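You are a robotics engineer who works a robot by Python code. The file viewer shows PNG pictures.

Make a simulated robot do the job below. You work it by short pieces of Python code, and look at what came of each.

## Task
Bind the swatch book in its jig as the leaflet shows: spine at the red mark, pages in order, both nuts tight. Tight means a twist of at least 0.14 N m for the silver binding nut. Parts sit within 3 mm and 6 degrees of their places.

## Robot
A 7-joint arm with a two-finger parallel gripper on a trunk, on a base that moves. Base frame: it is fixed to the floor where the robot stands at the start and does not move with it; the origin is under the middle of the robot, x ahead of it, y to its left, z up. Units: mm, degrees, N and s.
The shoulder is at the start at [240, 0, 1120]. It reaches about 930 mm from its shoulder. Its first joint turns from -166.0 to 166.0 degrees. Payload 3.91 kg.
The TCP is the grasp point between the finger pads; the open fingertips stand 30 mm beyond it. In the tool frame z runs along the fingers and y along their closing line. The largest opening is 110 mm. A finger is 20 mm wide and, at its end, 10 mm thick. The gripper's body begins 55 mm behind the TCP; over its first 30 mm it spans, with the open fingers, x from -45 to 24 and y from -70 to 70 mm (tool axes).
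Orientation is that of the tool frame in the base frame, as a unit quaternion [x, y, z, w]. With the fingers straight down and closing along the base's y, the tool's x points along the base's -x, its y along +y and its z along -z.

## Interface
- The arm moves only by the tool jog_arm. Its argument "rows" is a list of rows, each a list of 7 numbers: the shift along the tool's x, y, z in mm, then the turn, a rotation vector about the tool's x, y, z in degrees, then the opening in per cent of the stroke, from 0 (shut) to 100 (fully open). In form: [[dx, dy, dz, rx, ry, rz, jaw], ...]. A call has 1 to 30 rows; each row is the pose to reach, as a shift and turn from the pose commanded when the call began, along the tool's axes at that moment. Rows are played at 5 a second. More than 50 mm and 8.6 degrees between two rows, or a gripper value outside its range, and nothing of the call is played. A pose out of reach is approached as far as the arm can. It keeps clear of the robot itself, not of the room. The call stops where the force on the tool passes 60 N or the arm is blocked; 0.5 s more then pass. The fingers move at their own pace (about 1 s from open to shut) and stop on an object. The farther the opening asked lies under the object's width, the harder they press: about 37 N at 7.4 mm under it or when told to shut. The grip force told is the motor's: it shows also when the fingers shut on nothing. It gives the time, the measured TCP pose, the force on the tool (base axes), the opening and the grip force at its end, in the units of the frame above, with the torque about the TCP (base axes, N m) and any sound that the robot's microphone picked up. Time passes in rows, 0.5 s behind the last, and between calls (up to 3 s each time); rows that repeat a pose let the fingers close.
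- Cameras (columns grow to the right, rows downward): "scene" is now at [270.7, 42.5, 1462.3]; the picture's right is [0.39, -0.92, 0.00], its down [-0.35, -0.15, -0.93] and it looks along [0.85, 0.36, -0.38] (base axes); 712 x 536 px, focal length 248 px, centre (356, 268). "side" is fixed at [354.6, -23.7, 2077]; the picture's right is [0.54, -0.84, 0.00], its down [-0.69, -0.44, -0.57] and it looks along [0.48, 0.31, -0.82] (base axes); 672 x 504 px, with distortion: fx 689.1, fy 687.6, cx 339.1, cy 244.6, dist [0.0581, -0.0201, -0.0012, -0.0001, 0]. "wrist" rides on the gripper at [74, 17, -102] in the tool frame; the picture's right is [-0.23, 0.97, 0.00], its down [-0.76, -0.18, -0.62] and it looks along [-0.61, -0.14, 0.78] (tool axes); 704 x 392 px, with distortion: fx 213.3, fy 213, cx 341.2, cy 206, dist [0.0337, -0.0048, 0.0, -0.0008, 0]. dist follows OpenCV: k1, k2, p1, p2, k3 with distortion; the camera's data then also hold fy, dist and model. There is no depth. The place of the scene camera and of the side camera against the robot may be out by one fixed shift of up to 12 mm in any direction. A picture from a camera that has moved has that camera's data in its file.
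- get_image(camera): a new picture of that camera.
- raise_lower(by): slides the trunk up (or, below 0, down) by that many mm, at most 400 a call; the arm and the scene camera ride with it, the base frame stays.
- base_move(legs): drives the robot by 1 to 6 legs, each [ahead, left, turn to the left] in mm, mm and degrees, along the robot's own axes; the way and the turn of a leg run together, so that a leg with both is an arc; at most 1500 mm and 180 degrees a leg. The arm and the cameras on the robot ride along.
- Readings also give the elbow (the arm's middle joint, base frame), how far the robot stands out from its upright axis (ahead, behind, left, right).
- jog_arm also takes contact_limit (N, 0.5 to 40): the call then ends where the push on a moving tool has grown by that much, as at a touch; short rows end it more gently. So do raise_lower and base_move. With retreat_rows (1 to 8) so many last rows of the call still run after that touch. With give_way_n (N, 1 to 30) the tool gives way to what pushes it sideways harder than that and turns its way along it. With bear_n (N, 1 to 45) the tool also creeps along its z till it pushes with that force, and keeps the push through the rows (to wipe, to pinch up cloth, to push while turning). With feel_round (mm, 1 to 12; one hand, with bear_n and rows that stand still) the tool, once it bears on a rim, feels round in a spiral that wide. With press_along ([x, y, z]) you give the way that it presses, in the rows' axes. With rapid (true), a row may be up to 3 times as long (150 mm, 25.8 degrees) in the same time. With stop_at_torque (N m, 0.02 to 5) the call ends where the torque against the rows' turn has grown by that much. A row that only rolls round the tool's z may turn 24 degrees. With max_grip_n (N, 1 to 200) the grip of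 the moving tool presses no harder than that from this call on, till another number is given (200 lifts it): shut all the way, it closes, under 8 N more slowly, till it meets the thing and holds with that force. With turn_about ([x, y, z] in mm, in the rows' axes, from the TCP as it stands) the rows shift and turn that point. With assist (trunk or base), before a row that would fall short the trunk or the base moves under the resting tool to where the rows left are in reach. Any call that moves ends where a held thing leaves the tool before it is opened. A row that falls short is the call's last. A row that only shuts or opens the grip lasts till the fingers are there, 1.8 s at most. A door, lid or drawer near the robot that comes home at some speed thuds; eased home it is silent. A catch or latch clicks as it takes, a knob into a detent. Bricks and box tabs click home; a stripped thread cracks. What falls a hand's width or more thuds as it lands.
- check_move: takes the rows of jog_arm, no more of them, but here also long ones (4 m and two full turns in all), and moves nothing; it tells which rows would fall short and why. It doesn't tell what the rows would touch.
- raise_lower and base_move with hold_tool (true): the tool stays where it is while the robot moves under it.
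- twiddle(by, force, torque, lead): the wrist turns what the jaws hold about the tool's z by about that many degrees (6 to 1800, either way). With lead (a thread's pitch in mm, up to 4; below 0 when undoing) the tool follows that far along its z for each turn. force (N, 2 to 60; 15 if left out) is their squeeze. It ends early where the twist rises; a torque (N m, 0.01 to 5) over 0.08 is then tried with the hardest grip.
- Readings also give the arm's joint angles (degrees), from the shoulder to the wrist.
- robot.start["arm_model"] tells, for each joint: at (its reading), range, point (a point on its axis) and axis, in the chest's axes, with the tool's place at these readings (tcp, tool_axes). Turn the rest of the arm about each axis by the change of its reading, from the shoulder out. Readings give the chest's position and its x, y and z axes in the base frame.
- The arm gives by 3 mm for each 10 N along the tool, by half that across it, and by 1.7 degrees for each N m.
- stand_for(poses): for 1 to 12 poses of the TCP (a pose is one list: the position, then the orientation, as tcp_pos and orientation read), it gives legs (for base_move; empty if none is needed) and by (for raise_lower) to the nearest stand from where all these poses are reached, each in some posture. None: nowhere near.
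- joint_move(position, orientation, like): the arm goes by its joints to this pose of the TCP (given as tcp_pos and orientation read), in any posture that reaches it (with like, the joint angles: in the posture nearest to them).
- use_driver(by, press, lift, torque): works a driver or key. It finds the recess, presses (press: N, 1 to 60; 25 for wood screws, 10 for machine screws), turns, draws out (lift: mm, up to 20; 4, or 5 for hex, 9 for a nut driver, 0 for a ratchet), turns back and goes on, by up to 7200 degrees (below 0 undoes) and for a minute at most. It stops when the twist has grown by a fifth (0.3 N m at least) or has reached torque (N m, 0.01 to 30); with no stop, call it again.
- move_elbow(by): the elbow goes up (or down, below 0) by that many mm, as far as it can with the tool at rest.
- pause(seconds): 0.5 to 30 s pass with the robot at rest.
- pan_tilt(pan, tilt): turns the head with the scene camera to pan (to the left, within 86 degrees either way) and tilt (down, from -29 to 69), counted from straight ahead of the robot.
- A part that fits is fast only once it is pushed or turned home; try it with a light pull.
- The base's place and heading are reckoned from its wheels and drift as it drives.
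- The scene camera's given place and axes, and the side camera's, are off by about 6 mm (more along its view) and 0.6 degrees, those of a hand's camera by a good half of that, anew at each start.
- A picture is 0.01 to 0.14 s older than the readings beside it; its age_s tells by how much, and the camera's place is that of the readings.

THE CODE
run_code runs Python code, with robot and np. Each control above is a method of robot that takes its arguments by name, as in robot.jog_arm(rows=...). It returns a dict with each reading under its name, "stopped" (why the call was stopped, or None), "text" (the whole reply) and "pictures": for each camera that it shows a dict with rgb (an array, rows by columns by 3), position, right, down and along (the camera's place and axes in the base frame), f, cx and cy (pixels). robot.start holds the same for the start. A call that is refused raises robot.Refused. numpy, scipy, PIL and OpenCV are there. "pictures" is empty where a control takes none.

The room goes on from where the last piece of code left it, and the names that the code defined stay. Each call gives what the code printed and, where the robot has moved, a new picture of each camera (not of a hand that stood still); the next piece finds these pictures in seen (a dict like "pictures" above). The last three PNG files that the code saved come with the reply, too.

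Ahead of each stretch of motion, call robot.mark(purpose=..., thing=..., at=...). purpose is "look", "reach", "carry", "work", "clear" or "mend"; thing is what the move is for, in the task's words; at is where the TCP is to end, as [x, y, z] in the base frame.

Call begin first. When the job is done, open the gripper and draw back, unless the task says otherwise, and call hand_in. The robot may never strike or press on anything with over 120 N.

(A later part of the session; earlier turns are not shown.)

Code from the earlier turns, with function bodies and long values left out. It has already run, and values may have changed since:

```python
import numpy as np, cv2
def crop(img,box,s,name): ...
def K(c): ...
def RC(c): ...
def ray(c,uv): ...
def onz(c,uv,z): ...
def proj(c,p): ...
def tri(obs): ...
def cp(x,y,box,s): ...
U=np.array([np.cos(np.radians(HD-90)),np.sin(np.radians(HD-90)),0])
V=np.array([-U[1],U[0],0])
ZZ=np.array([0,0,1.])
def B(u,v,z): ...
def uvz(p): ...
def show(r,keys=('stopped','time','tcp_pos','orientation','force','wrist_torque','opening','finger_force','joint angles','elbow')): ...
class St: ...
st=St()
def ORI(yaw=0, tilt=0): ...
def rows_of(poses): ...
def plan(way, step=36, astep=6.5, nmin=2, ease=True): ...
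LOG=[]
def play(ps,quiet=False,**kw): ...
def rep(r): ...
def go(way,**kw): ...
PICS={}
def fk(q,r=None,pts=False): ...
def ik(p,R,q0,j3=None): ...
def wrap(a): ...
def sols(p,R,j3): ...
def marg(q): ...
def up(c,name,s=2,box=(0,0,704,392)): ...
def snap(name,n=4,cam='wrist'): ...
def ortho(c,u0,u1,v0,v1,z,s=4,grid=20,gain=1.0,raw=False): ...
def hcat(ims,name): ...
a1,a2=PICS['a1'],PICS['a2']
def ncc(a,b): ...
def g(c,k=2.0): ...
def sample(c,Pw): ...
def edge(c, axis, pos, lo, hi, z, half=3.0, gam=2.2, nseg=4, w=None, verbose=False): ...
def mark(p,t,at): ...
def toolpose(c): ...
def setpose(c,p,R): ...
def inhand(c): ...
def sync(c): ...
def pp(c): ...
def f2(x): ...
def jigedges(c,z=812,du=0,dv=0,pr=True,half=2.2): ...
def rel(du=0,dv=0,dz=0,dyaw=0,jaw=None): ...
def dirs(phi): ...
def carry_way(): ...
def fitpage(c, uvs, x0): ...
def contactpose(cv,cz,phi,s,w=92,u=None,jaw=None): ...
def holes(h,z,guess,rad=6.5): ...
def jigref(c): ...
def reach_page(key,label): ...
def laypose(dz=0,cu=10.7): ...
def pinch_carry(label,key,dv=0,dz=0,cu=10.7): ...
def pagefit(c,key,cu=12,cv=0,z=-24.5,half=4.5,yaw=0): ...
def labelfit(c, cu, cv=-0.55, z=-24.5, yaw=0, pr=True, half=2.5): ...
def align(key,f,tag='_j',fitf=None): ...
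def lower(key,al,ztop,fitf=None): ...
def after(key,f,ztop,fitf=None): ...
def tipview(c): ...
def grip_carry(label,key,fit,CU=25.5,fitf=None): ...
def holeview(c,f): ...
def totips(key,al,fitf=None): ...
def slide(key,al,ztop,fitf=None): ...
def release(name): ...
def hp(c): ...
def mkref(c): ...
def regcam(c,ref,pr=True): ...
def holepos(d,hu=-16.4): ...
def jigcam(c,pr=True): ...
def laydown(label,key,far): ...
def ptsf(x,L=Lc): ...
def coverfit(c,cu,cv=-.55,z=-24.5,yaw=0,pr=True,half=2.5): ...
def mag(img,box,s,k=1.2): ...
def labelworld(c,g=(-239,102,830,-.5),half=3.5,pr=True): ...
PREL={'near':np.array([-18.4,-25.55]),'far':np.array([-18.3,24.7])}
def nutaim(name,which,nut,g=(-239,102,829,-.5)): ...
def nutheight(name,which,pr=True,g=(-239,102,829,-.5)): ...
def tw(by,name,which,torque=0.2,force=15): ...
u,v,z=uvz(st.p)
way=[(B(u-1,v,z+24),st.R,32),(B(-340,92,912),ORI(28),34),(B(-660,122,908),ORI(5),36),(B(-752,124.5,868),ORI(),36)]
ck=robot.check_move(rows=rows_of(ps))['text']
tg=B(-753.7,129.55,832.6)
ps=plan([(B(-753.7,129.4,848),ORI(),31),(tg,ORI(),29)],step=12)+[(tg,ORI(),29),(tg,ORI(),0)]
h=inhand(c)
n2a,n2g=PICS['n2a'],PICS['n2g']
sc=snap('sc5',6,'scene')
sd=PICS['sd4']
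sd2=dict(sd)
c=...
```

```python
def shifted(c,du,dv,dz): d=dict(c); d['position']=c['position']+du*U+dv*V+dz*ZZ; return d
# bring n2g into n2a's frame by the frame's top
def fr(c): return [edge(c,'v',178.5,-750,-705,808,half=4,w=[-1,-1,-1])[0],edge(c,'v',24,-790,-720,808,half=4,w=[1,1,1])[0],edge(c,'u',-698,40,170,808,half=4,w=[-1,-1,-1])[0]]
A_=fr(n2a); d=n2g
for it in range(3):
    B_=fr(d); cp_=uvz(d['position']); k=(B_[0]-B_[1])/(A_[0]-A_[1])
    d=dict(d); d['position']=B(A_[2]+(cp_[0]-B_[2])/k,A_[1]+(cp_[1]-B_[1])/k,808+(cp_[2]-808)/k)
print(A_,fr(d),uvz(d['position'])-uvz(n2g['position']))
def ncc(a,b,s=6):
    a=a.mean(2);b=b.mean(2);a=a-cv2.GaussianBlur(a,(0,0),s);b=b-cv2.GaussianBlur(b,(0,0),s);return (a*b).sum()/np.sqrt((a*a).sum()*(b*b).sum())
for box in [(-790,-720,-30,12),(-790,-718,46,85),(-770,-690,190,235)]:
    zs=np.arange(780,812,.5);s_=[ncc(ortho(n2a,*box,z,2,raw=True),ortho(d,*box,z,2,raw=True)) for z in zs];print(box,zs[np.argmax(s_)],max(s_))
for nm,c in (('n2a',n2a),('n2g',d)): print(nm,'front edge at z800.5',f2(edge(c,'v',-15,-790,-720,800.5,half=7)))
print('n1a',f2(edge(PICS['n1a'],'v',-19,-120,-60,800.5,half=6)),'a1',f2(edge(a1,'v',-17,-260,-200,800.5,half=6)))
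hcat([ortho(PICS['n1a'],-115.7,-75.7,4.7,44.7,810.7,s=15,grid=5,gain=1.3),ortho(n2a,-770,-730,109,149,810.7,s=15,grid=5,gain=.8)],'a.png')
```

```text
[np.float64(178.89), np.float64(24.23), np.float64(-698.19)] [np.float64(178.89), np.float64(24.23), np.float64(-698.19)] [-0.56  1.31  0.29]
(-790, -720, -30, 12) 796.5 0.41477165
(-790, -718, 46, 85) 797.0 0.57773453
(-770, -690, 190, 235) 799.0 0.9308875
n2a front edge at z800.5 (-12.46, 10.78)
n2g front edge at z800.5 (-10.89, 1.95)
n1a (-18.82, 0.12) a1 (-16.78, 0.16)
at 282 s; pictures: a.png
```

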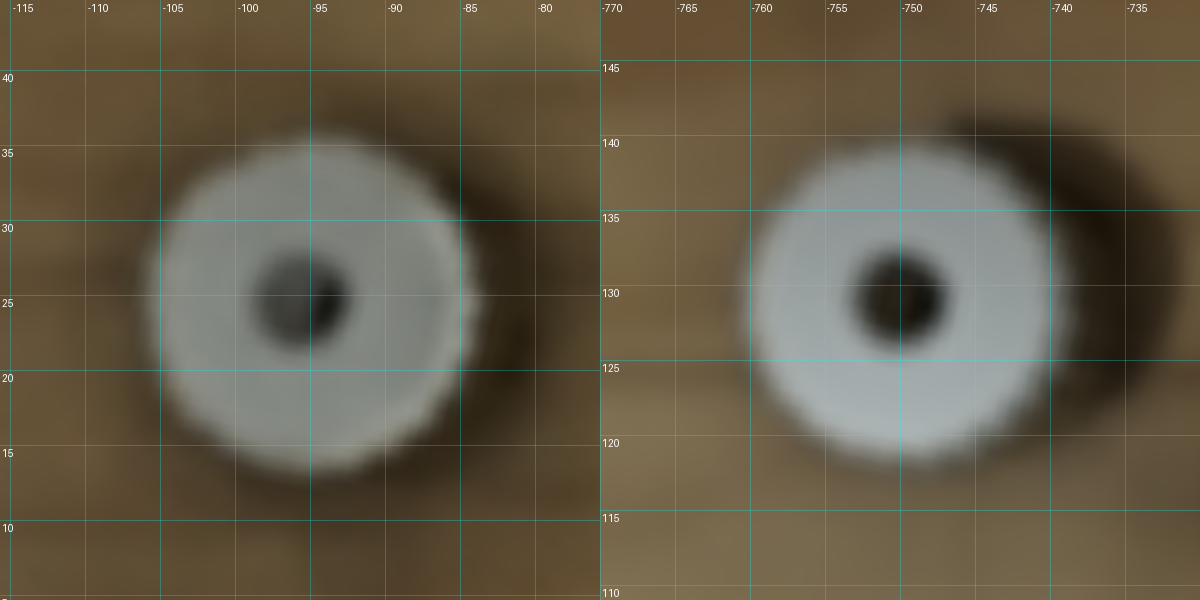

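```python
sd=PICS['sd4']; sd2=dict(sd); sd2['position']=sd['position']+20*U-18*V
for nm,uv in {'green card TR':(156,350),'yellow TR':(152,322),'pink TR':(151,298),'purple TR':(149,277),'green BR':(162,370)}.items(): print(nm,[uvz(onz(sd2,uv,z)).round() for z in (810,900,920)])
sync(PICS['n2g']); u,v,z=uvz(st.p)
way=[(B(u-2,v-1,z+16),ORI(),20),(B(-790,112,856),ORI(),34),(B(-813.7,103,850),ORI(),34)]
ps=plan(way,step=14); ck=robot.check_move(rows=rows_of(ps))['text']; print(len(ps),ck)
if 'every row is in reach' in ck and uvz(onz(sd2,(152,322),900))[0]<-895:
    mark('mend','second silver nut, which slipped out of the grip',B(-813.7,103,830))
    play(ps,max_grip_n=200)
    c=snap('n2b',6); print(pp(c)); ortho(c,-860,-760,55,150,807.5,s=10,grid=5,gain=1.0).save('a.png')
```

```text
green card TR [array([-930.,  145.,  810.]), array([-915.,   96.,  900.]), array([-911.,   85.,  920.])]
yellow TR [array([-933.,  211.,  810.]), array([-917.,  157.,  900.]), array([-914.,  145.,  920.])]
pink TR [array([-930.,  269.,  810.]), array([-915.,  212.,  900.]), array([-911.,  199.,  920.])]
purple TR [array([-930.,  324.,  810.]), array([-915.,  262.,  900.]), array([-911.,  248.,  920.])]
green BR [array([-922.,   98.,  810.]), array([-907.,   52.,  900.]), array([-904.,   42.,  920.])]
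8 every row is in reach
t 284.2 stop None | uvz [-813.41  102.81  850.  ] cmd [-813.7  103.   850. ] oriErr [0.04 0.11 0.06] F [ 0.22  0.35 -0.1 ] T [-0.01 -0.01  0.02] open 37.5 grip 0.1 q [-113.2, 100.1, 108.5, 100.6, 83.0, 70.2, 85.1] elb [-807. -238. 1174.]
    ["joints allow a turn about the tool's z of: [80.0, -240.0]"]
(array([-812.53,  102.67,  850.68]), array([ 0.07,  0.05, -0.04]))
at 284 s; pictures: scene, wrist, side, a.png
```

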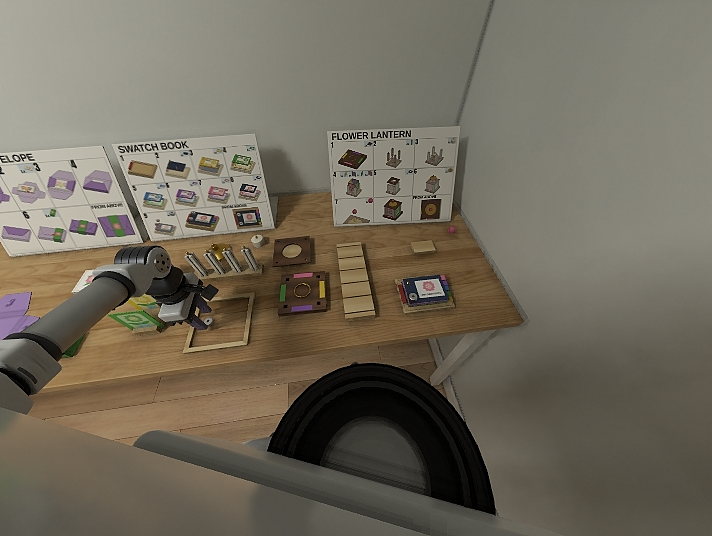

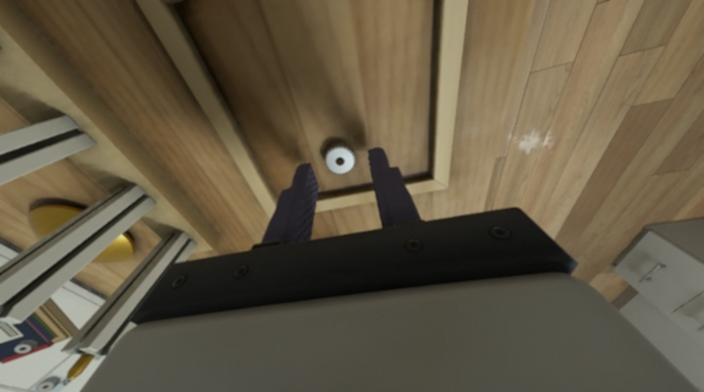

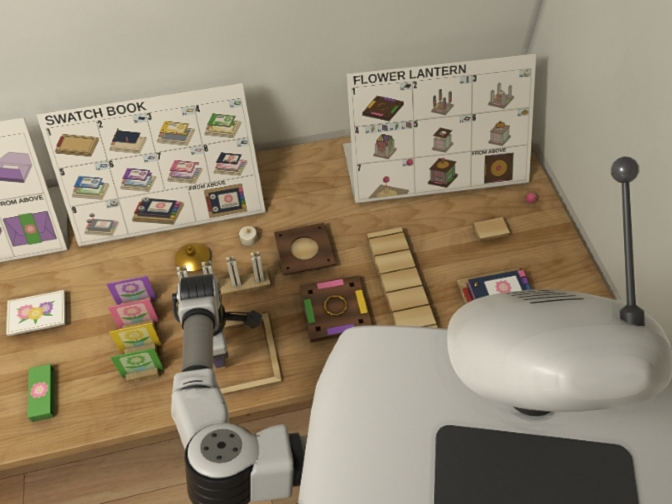

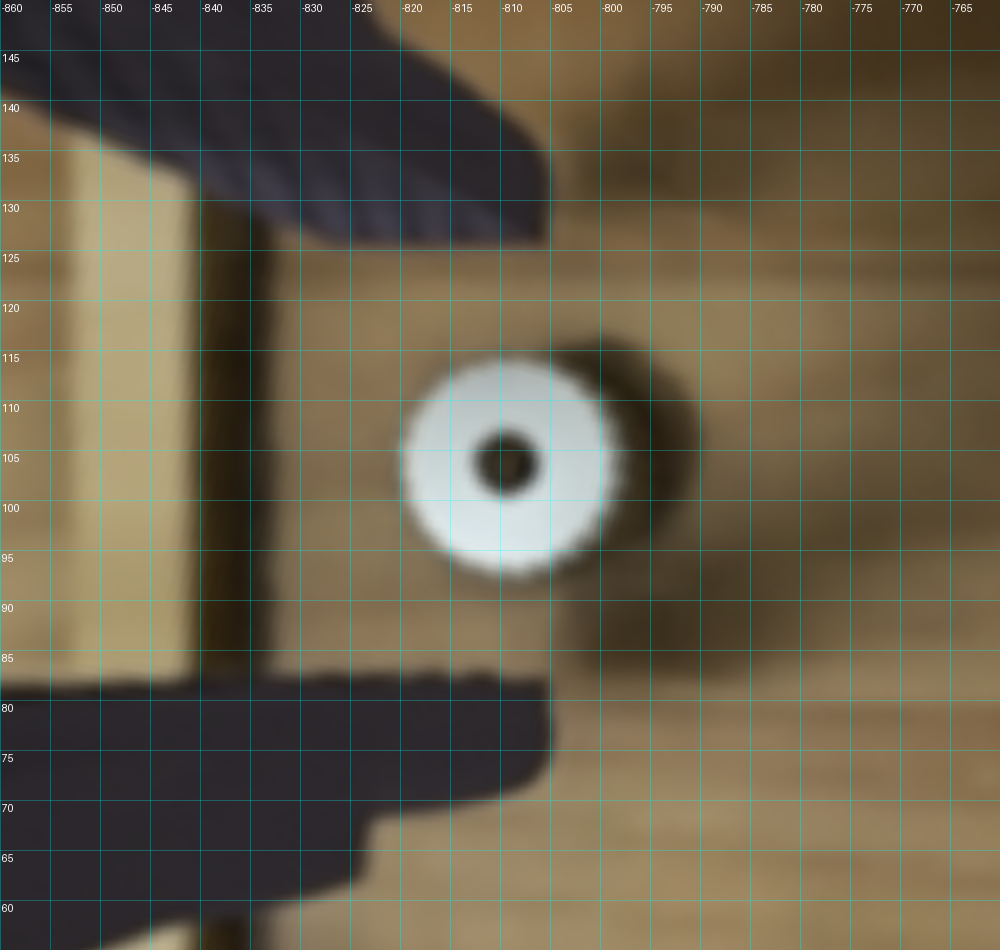

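```python
sync(PICS['n2b']); du,dv=-.6,1.5
ps=[rel(du,dv,-d) for d in (3,7,11,15,17.5,19.5,21,22.5,24,25.5,27)]+[rel(du,dv,-27+1.6)]
r=play(ps,contact_limit=4,retreat_rows=1)
c=snap('n2c',6); print(pp(c)); h=inhand(c); print(holes(h,-21,[(3.5,-.6)],rad=6))
hcat([ortho(inhand(PICS[n]),-20,30,-25,25,-21,s=13,grid=5,gain=1.2) for n in ('n1g','n2c')],'a.png')
```

```text
t 287.1 stop None | uvz [-813.99  105.86  830.6 ] cmd [-813.13  104.17  825.28] oriErr [-0.14  0.16  0.09] F [ 0.5   0.34 -1.  ] T [-0.03  0.02 -0.01] open 37.5 grip 0.0 q [-112.3, 98.6, 110.1, 99.4, 84.5, 69.0, 85.1] elb [-810. -230. 1163.]
    ["joints allow a turn about the tool's z of: [80.0, -260.0]", 'a touch in row 9; it went on from row 12']
(array([-814.45,  105.25,  832.51]), array([ 0.02,  0.08, -0.04]))
[[ 6.9  -1.77  6.64]]
at 287 s; pictures: scene, wrist, side, a.png
```

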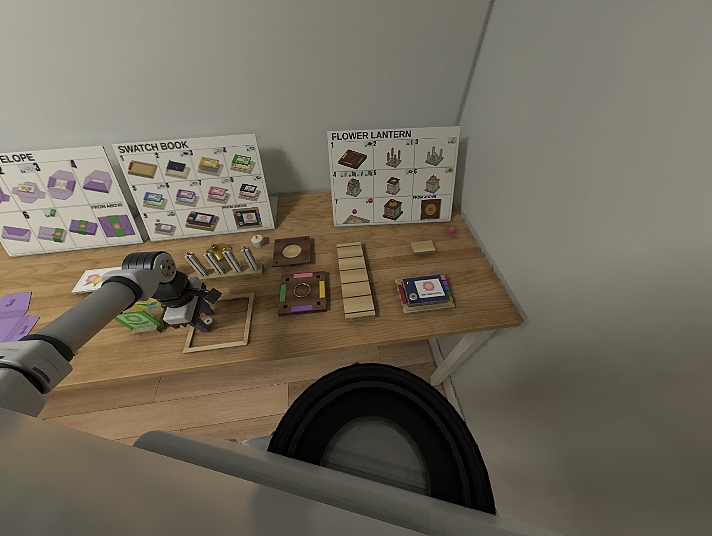

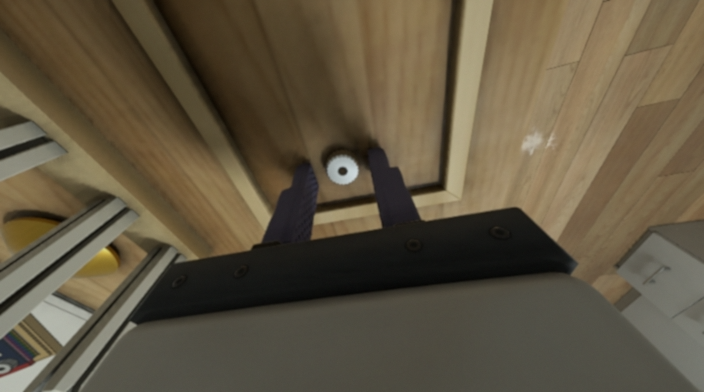

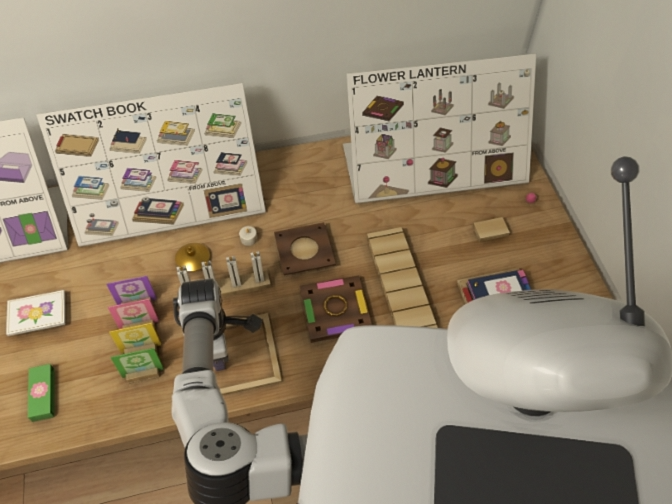

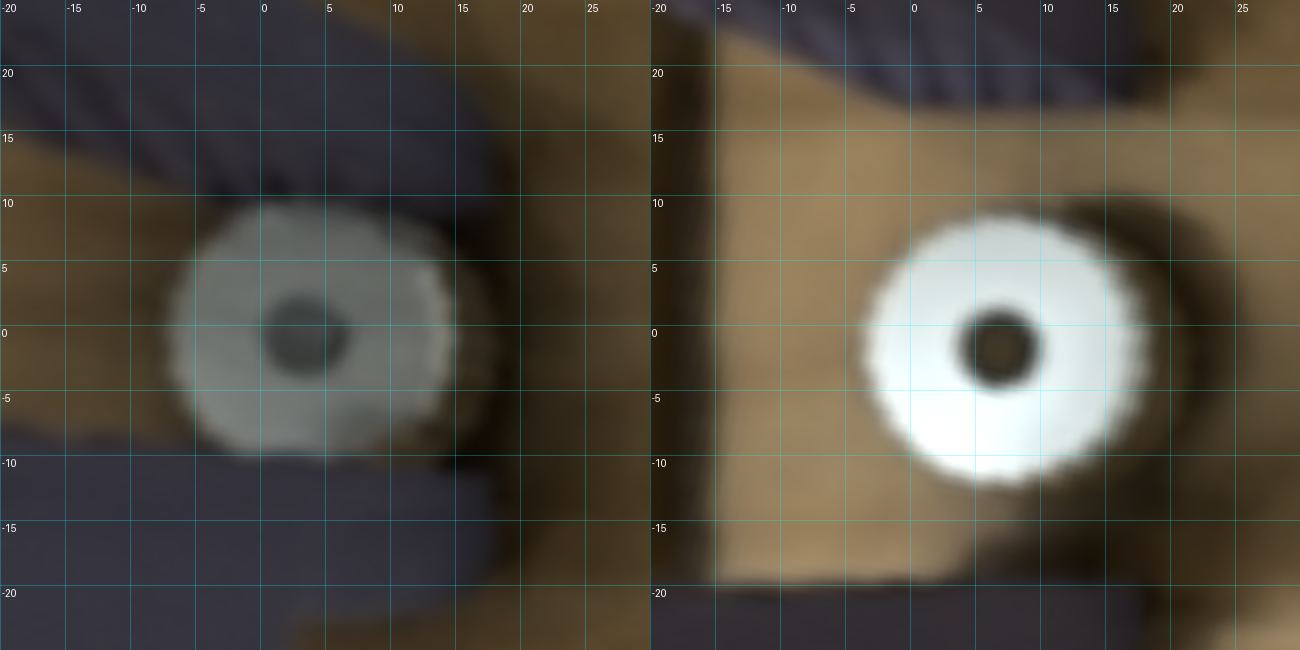

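```python
sync(PICS['n2c'])
p0=rel(2.7,-1.1,0)
r=play([rel(1.5,-.6,0,jaw=30),(p0[0],p0[1],26),(p0[0],p0[1],26),(p0[0],p0[1],0),(p0[0],p0[1],0),(p0[0],p0[1],0)],max_grip_n=7)
c=snap('n2d',4); print(holes(inhand(c),-21,[(3.9,-.6)],rad=6))
if 18<r['opening']<23.5:
    r=play([rel(jaw=0),rel(jaw=0)],max_grip_n=18)
    c=snap('n2g2',6); print(pp(c)); print(holes(inhand(c),-21,[(3.9,-.6)],rad=6))
hcat([ortho(inhand(x),-20,30,-25,25,-21,s=13,grid=5,gain=1.2) for x in (PICS['n1g'],c)],'a.png')
```

```text
t 289.7 stop None | uvz [-810.9  105.1  831.5] cmd [-811.75  104.15  832.51] oriErr [-0.13  0.11  0.1 ] F [0.71 0.27 0.6 ] T [-0.02  0.02  0.  ] open 20.0 grip 7.4 q [-112.3, 98.7, 110.2, 100.0, 84.7, 68.9, 84.5] elb [-810. -230. 1163.]
    ['mean force: [-0.05, -0.01, -0.04]', "joints allow a turn about the tool's z of: [80.0, -260.0]"]
[[ 3.45 -0.68  6.63]]
t 290.4 stop None | uvz [-810.9  105.1  831.5] cmd [-811.75  104.15  832.51] oriErr [-0.13  0.11  0.1 ] F [ 0.77 -0.51  0.  ] T [-0.02 -0.05  0.  ] open 19.8 grip 17.1 q [-112.3, 98.7, 110.2, 100.0, 84.7, 68.9, 84.5] elb [-810. -230. 1163.]
    ['mean force: [0.14, 0.07, 0.24]', "joints allow a turn about the tool's z of: [80.0, -260.0]"]
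(array([-812.04,  103.6 ,  831.26]), array([-0.05,  0.05,  0.01]))
[[ 3.45 -0.71  6.64]]
at 290 s; pictures: scene, wrist, side, a.png
```

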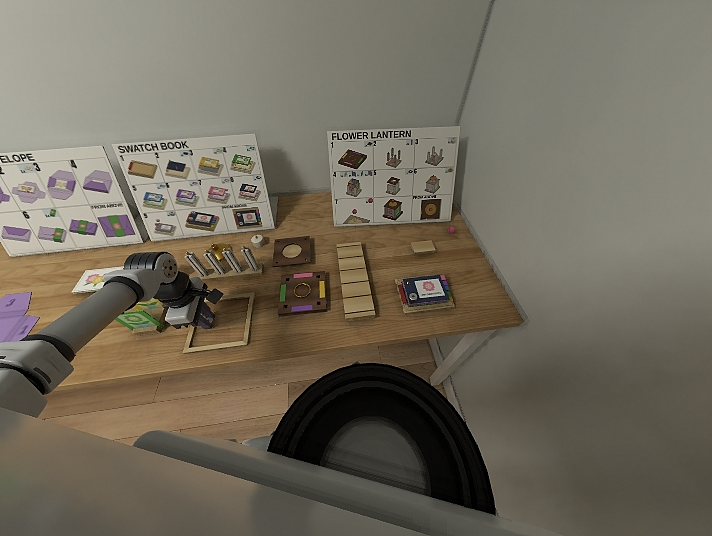

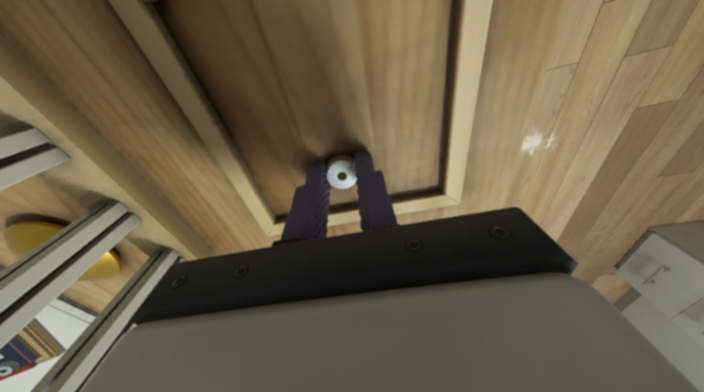

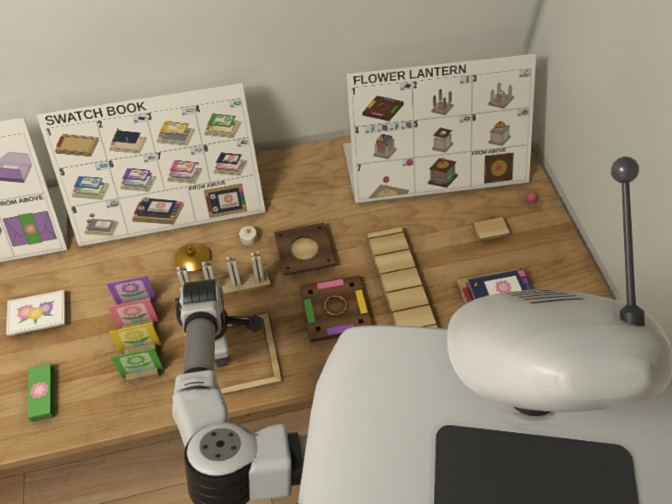

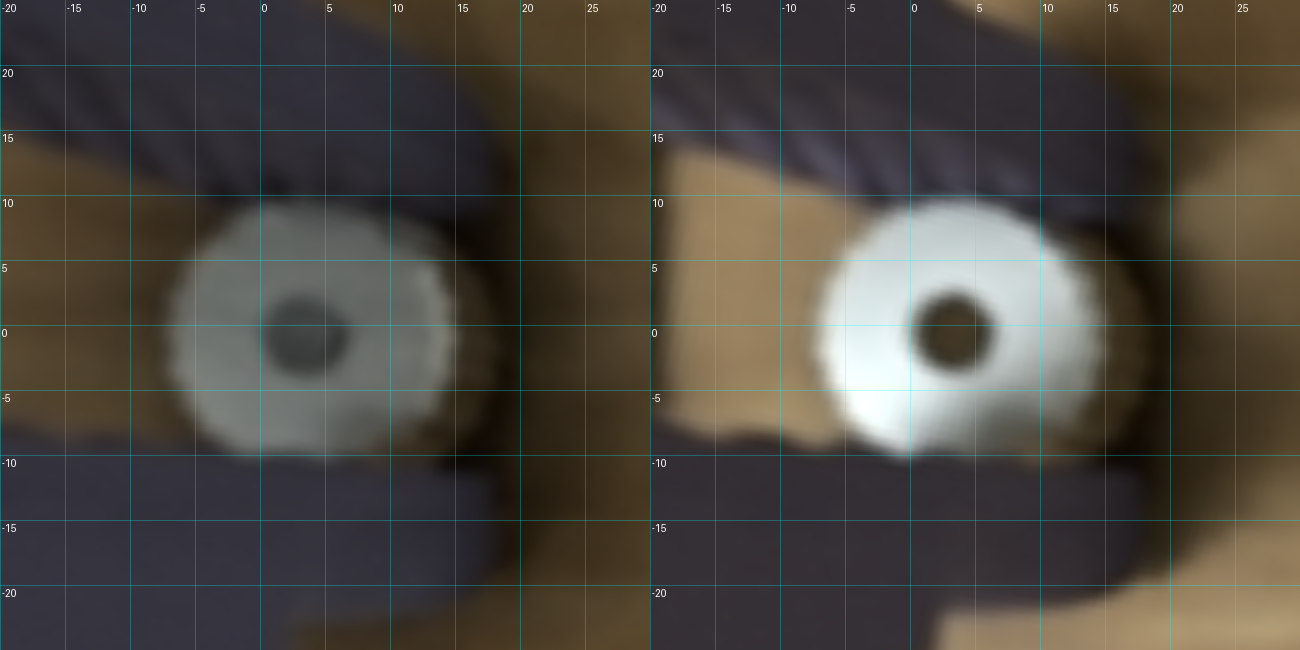

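```python
sync(PICS['n2g2']); u,v,z=uvz(st.p)
way=[(B(u+2,v,z+30),st.R,0),(B(-700,112,896),ORI(),0),(B(-400,126,898),ORI(),0),(B(-281,127.8,878),ORI(),0)]
ps=plan(way,step=38); ck=robot.check_move(rows=rows_of(ps))['text']; print(len(ps),ck)
if 'every row is in reach' in ck:
    mark('carry','second silver nut onto the far post',B(-260.6,127.8,868))
    play(ps)
    c=snap('n2j0',6); print(pp(c)); print(holes(inhand(c),-21,[(3.5,-.6)],rad=6))
    ortho(c,-290,-180,55,160,838.5,s=10,grid=5,gain=1.4).save('a.png')
```

```text
17 every row is in reach
t 294.2 stop None | uvz [-280.23  127.95  876.4 ] cmd [-281.   127.8  878. ] oriErr [-0.02  0.26  0.06] F [-0.36 -0.35  0.5 ] T [ 0.01  0.01 -0.01] open 19.9 grip 18.2 q [-53.7, 103.8, 104.7, 120.0, 84.9, 70.7, 6.1] elb [-614.   56. 1200.]
    ["joints allow a turn about the tool's z of: [160.0, -180.0]"]
(array([-280.74,  127.82,  875.82]), array([-0.14,  0.13, -0.1 ]))
[[ 3.12 -0.65  6.56]]
at 294 s; pictures: scene, wrist, side, a.png
```

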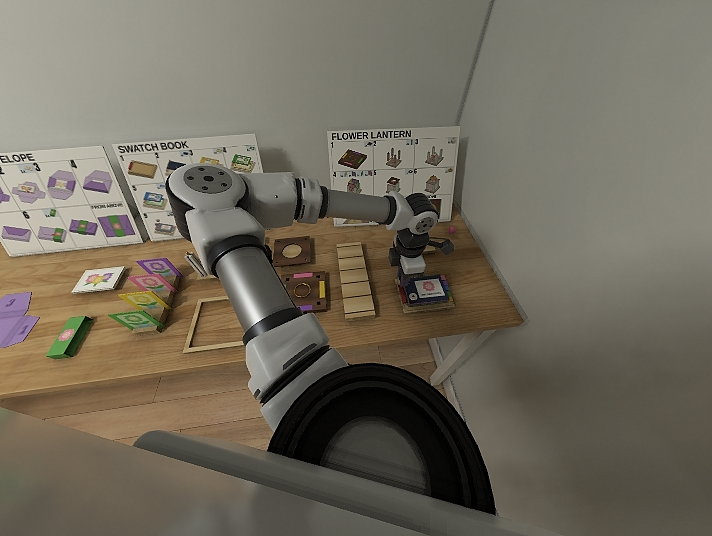

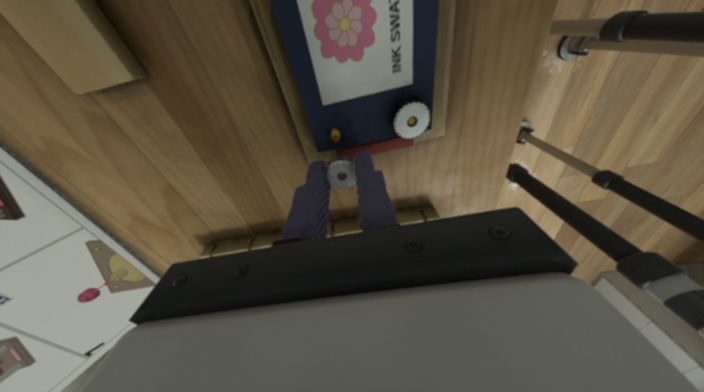

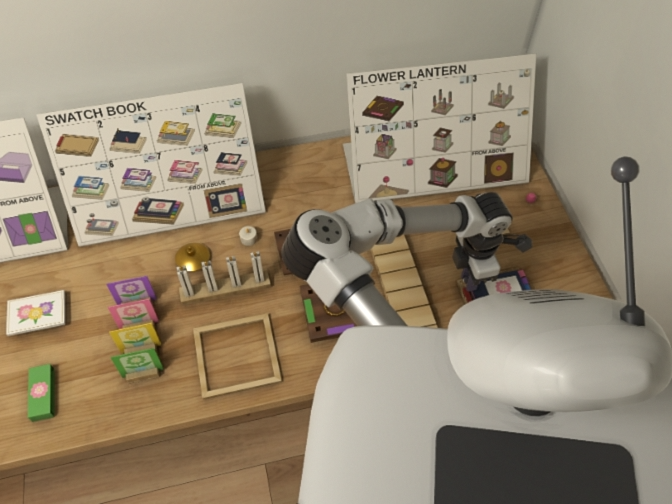

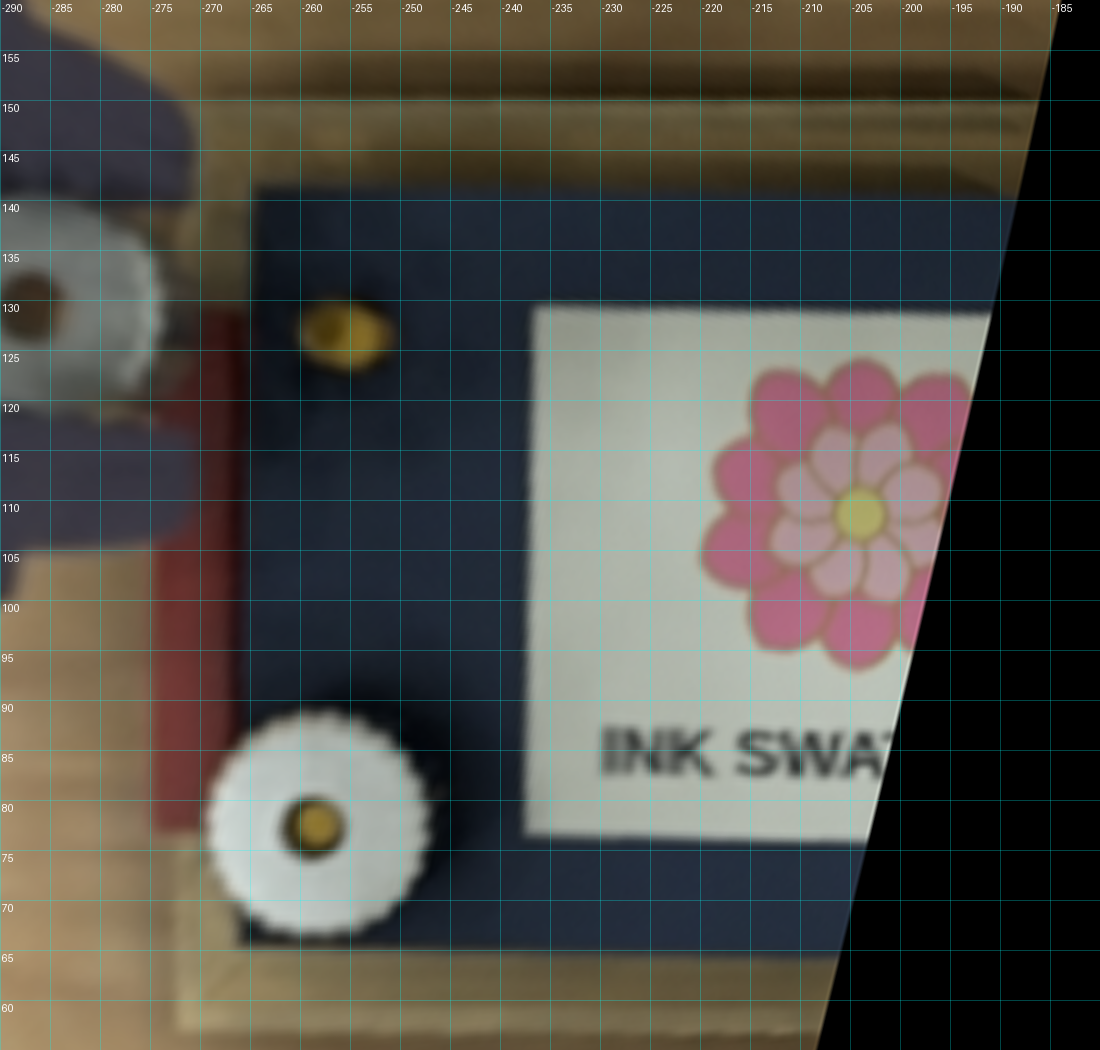

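```python
def labelworld(c,g=(-239,102,830,-.5),half=3.5,pr=True,ln=32):
    lu,cv,z,yaw=g; cam=uvz(c['position']); m=(4+ln)/2
    for it in range(3):
        a=np.tan(np.radians(yaw))
        far=edge(c,'v',cv+28.25+a*m,lu+4,lu+ln,z,half=half,w=[-1,-1,-1]); near=edge(c,'v',cv-28.25+a*m,lu+4,lu+ln,z,half=half,w=[1,1,1]); left=edge(c,'u',lu,cv-24,cv+24,z,half=half,w=[1,1,1])
        k=(far[0]-near[0])/56.5; yaw=(far[1]+near[1]+2*left[1])/4
        lu=cam[0]+(left[0]-cam[0])/k; cv=cam[1]+((far[0]+near[0])/2-cam[1])/k-np.tan(np.radians(yaw))*m; z=cam[2]-(cam[2]-z)/k; half=1.8
    if pr: print('label left edge %.2f %.2f top %.2f yaw %.2f'%(lu,cv,z,yaw),far[1],near[1],left[1])
    return np.array([lu,cv,z,yaw])
c=PICS['n2j0']; L=labelworld(c,(-239,102.5,829,-1.1)); a=np.radians(L[3]+.58)
for which,ap in (('near',(-258.3,77.5)),('far',(-257.3,127.0))):
    p=uvz(onz(c,proj(c,B(*ap,838.5)),L[2]+9.7)); q=PREL[which]; print(which,'seen',p,'predicted',L[:2]+np.array([q[0]-a*q[1],q[1]+a*q[0]]))
    dd=p[:2]-L[:2]; new=np.array([dd[0]+a*dd[1],dd[1]-a*dd[0]]); PREL[which]=(new*.7+q*.3); far=p
print(PREL)
NUT=(3.1,-.65,-31.5); sync(c)
tg=B(far[0]-3.1,far[1]+.65,L[2]+9.7+31.5+1.5); print(uvz(tg))
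assert abs(far[0]+257.5)<2 and abs(far[1]-127)<2
go([(tg+3*ZZ-4*U,ORI(),0),(tg,ORI(),0)],step=8,contact_limit=4)
o,hgt=nutaim('n2j2','far',NUT,g=tuple(L))
```

```text
label left edge -239.16 102.25 top 827.83 yaw -1.14 -0.95 -1.5 -1.05
near seen [-258.66   77.27  837.53] predicted [-257.81   76.88]
far seen [-257.65  127.11  837.53] predicted [-257.22  127.13]
{'near': array([-19.  , -25.29]), 'far': array([-18.6 ,  24.68])}
[-260.75  127.76  870.53]
t 295.8 stop None | uvz [-261.93  130.74  873.6 ] cmd [-260.75  127.76  870.53] oriErr [-0.06  0.15  0.06] F [ 0.23  0.77 -0.5 ] T [-0.   -0.01  0.01] open 19.9 grip 17.2 q [-50.5, 103.3, 105.0, 118.4, 85.0, 70.8, 4.5] elb [-600.   70. 1195.]
    ["joints allow a turn about the tool's z of: [160.0, -180.0]"]
label left edge -238.72 102.92 top 828.77 yaw -1.13 -1.16 -1.43 -0.97
pose (array([-260.79,  128.51,  873.91]), array([-0.  ,  0.09, -0.11])) post [-257.08  127.78] off [ 0.66 -0.08] nut bottom over cover 13.64, over tip 3.94
at 296 s; pictures: scene, wrist, side, a.png
```

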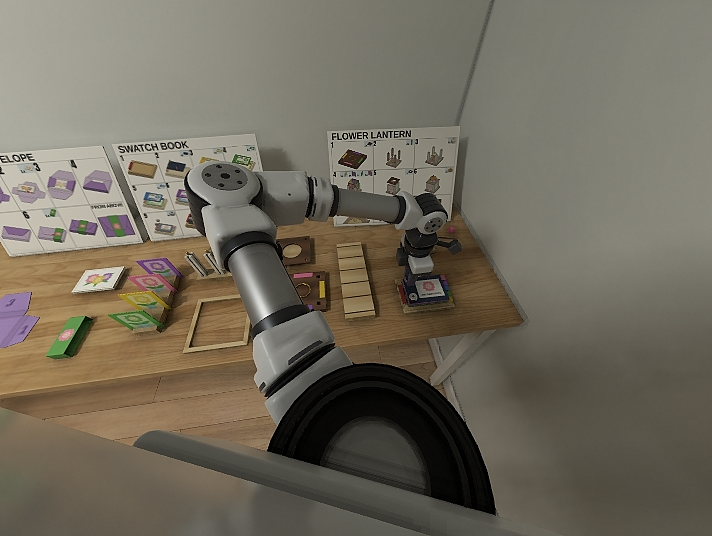

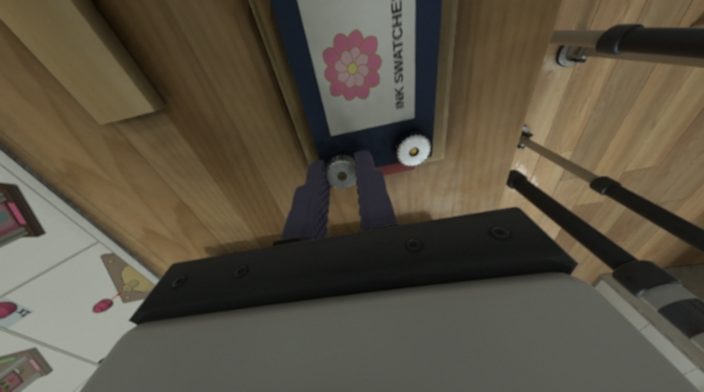

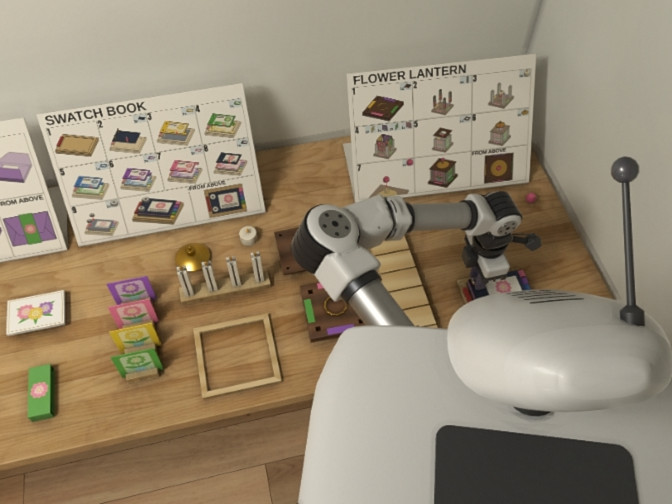

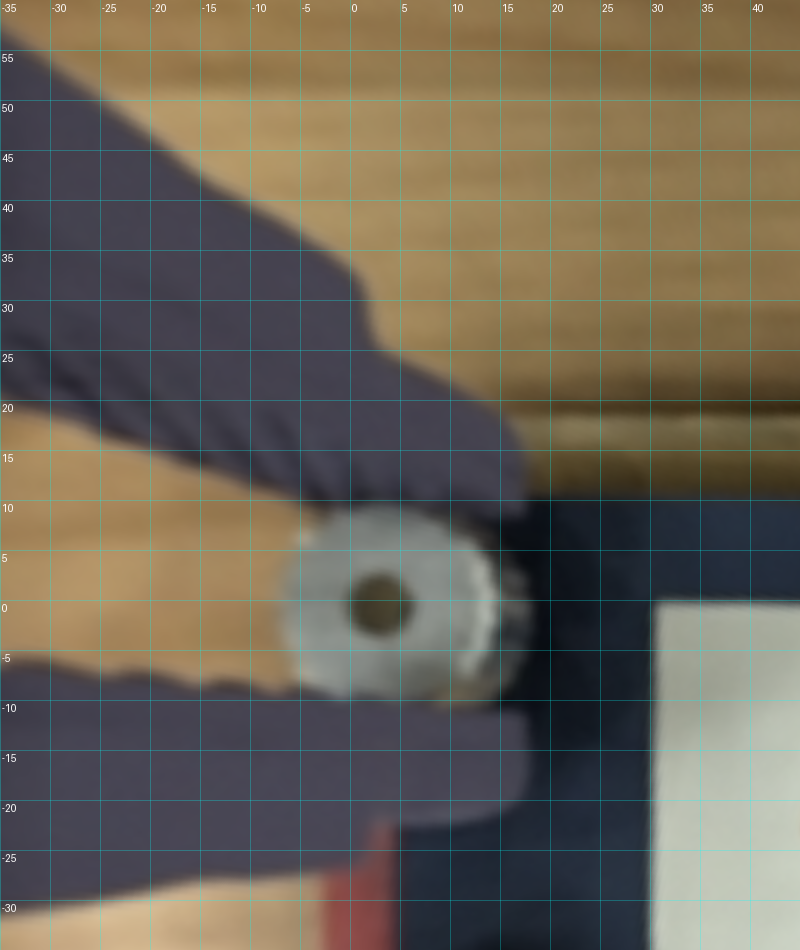

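```python
o=o*.8
play([rel(*o,-d) for d in (1,2.4,3.6,4.6,5.6,6.6,7.6,8.6,9.6)],contact_limit=4)
o,hgt=nutaim('n2j3','far',NUT,g=tuple(L)); nutheight('n2j3','far',g=tuple(L))
```

```text
t 297.7 stop None | uvz [-260.2   128.66  865.5 ] cmd [-260.23  127.7   860.93] oriErr [-0.02  0.26 -0.05] F [-1.34  0.38  2.6 ] T [-0.01  0.06 -0.04] open 19.9 grip 17.2 q [-50.1, 102.6, 106.0, 118.0, 85.9, 70.3, 4.3] elb [-595.   69. 1188.]
    ["joints allow a turn about the tool's z of: [160.0, -180.0]"]
label left edge -237.75 103.82 top 829.30 yaw -0.41 -0.52 -0.15 -0.48
pose (array([-259.53,  129.18,  865.93]), array([ 0.04,  0.09, -0.04])) post [-256.42  128.45] off [ 0.06 -0.1 ] nut bottom over cover 5.12, over tip -4.58
n2j3 hole in hand [ 3.03 -0.59  6.77] nut top over cover 15.32 v off 0.12 fingertips over cover 7.33 label [-237.75  103.82  829.3    -0.41]
at 298 s; pictures: scene, wrist, side, a.png
```

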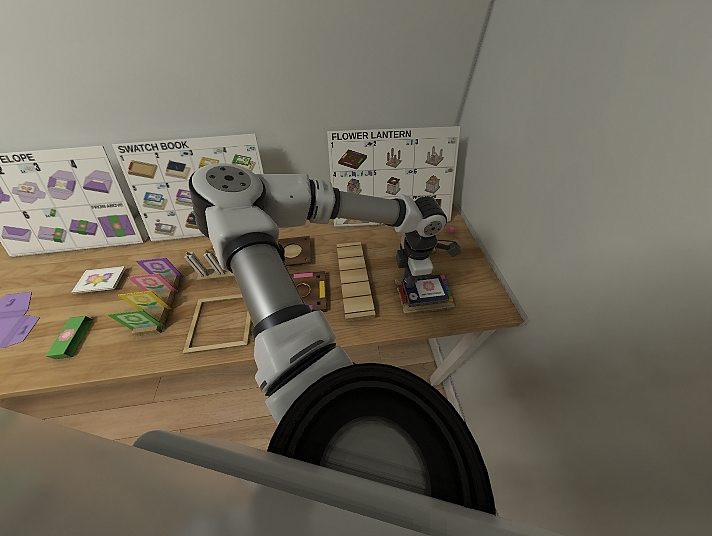

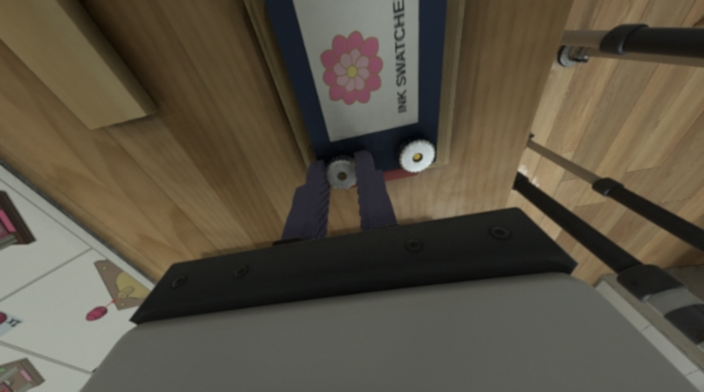

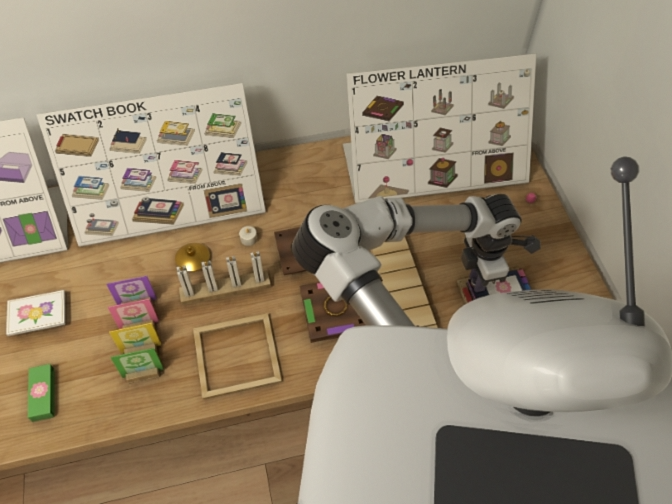

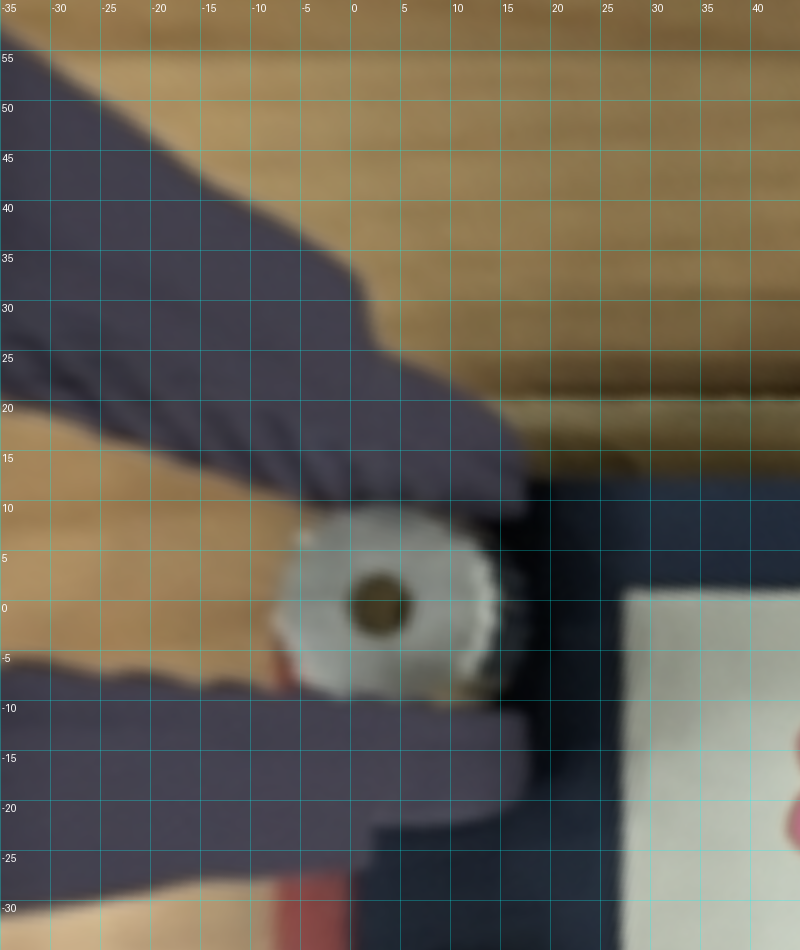

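```python
mark('work','second silver nut, screwed down',np.array(st.r['tcp_pos'])-4*ZZ)
r=tw(1800,'n2t1','far')
ortho(inhand(PICS['n2t1']),-15,30,-22,22,-22,s=18,grid=5,gain=1.0).save('b.png')
```

```text
t 365.5 stop None | uvz [-262.32  128.98  862.1 ] cmd [-260.23  127.7   860.93] oriErr [   0.33    0.03 -140.7 ] F [-0.42  0.43  0.2 ] T [ 0.02 -0.01  0.02] open 31.9 grip 0.1 q [-50.9, 101.6, 105.9, 118.5, 87.1, 70.4, 144.8] elb [-600.   68. 1181.]
    ['mean force: [0.04, -0.03, -0.08]', 'fingers rolled: 1220.0', 'strokes: 8']
(array([-262.56,  127.62,  862.13]), array([   0.32,   -0.  , -140.71]))
n2t1 hole in hand [ 3.43 -0.56  6.68] nut top over cover 2.28 v off 2.48 fingertips over cover 3.54 label [-241.86  101.3   829.28   -0.05]
at 366 s; pictures: scene, wrist, side, a.png, b.png
```

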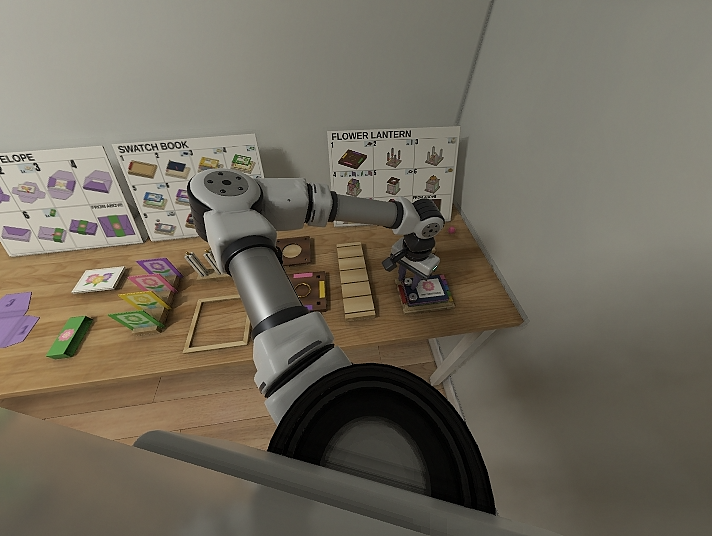

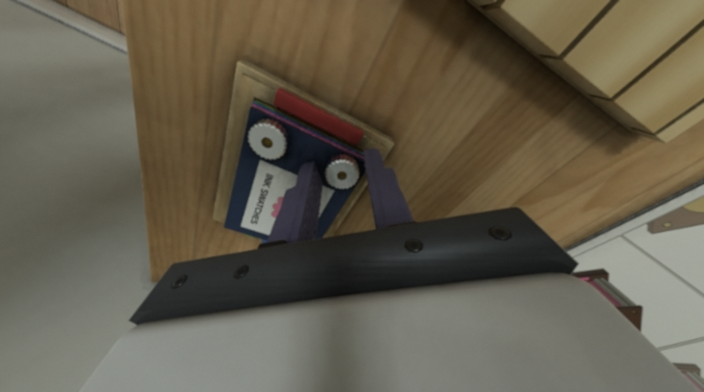

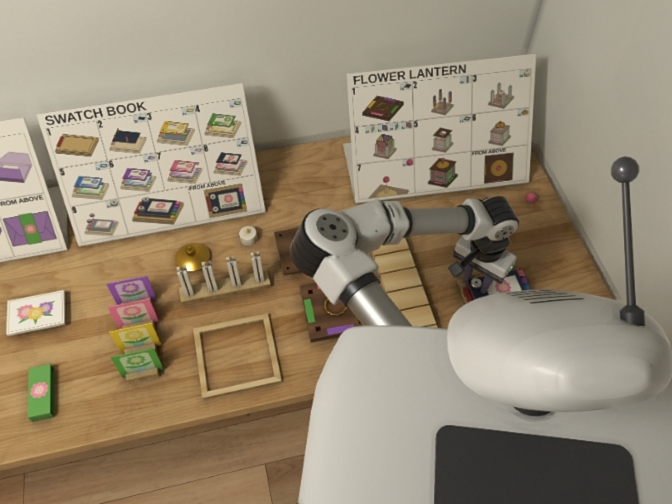

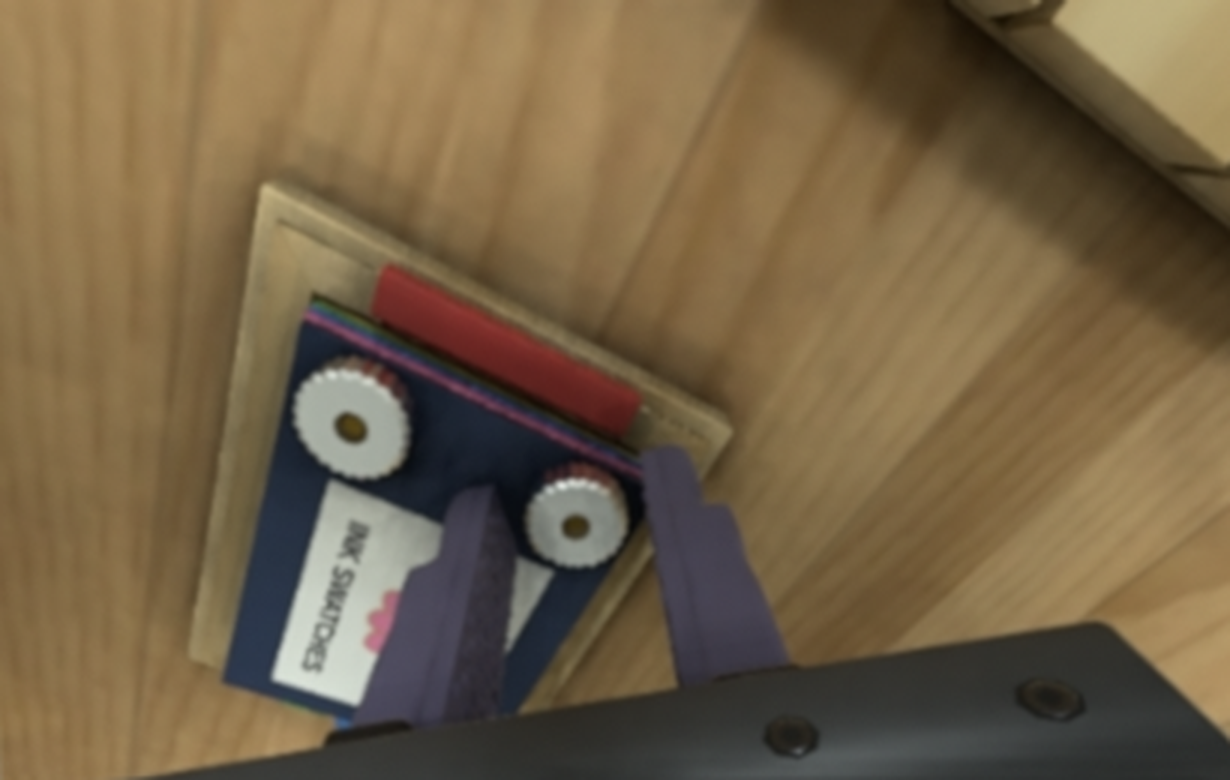

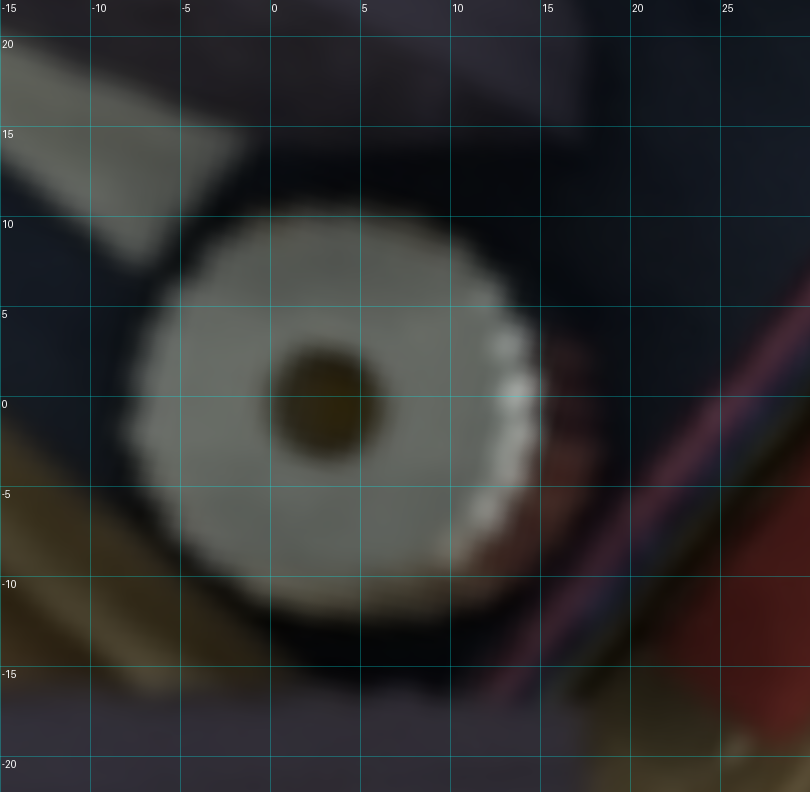

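```python
r=tw(540,'n2t2','far')
ortho(inhand(PICS['n2t2']),-15,30,-22,22,-22,s=18,grid=5,gain=1.0).save('b.png')
```

```text
t 397.0 stop the twist at the wrist rose to the torque asked for | uvz [-262.69  127.92  861.4 ] cmd [-262.56  127.62  862.13] oriErr [ -0.5    0.02 169.2 ] F [-0.21  0.36 -0.2 ] T [0.   0.01 0.  ] open 32.3 grip 0.1 q [-49.3, 106.4, 109.4, 118.6, 84.2, 65.4, -24.2] elb [-590.   67. 1210.]
    ['mean force: [-0.17, -0.06, -0.14]', 'fingers rolled: 221.0', 'strokes: 4', 'stopped: the twist at the wrist rose to the torque asked for']
(array([-261.34,  127.23,  861.05]), array([ 0.17, -0.19, 28.5 ]))
n2t2 hole in hand [ 5.09 -0.51  7.03] nut top over cover 11.60 v off 0.56 fingertips over cover 2.72 label [-237.6   104.04  829.02   -1.07]
at 397 s; pictures: scene, wrist, side, a.png, b.png
```

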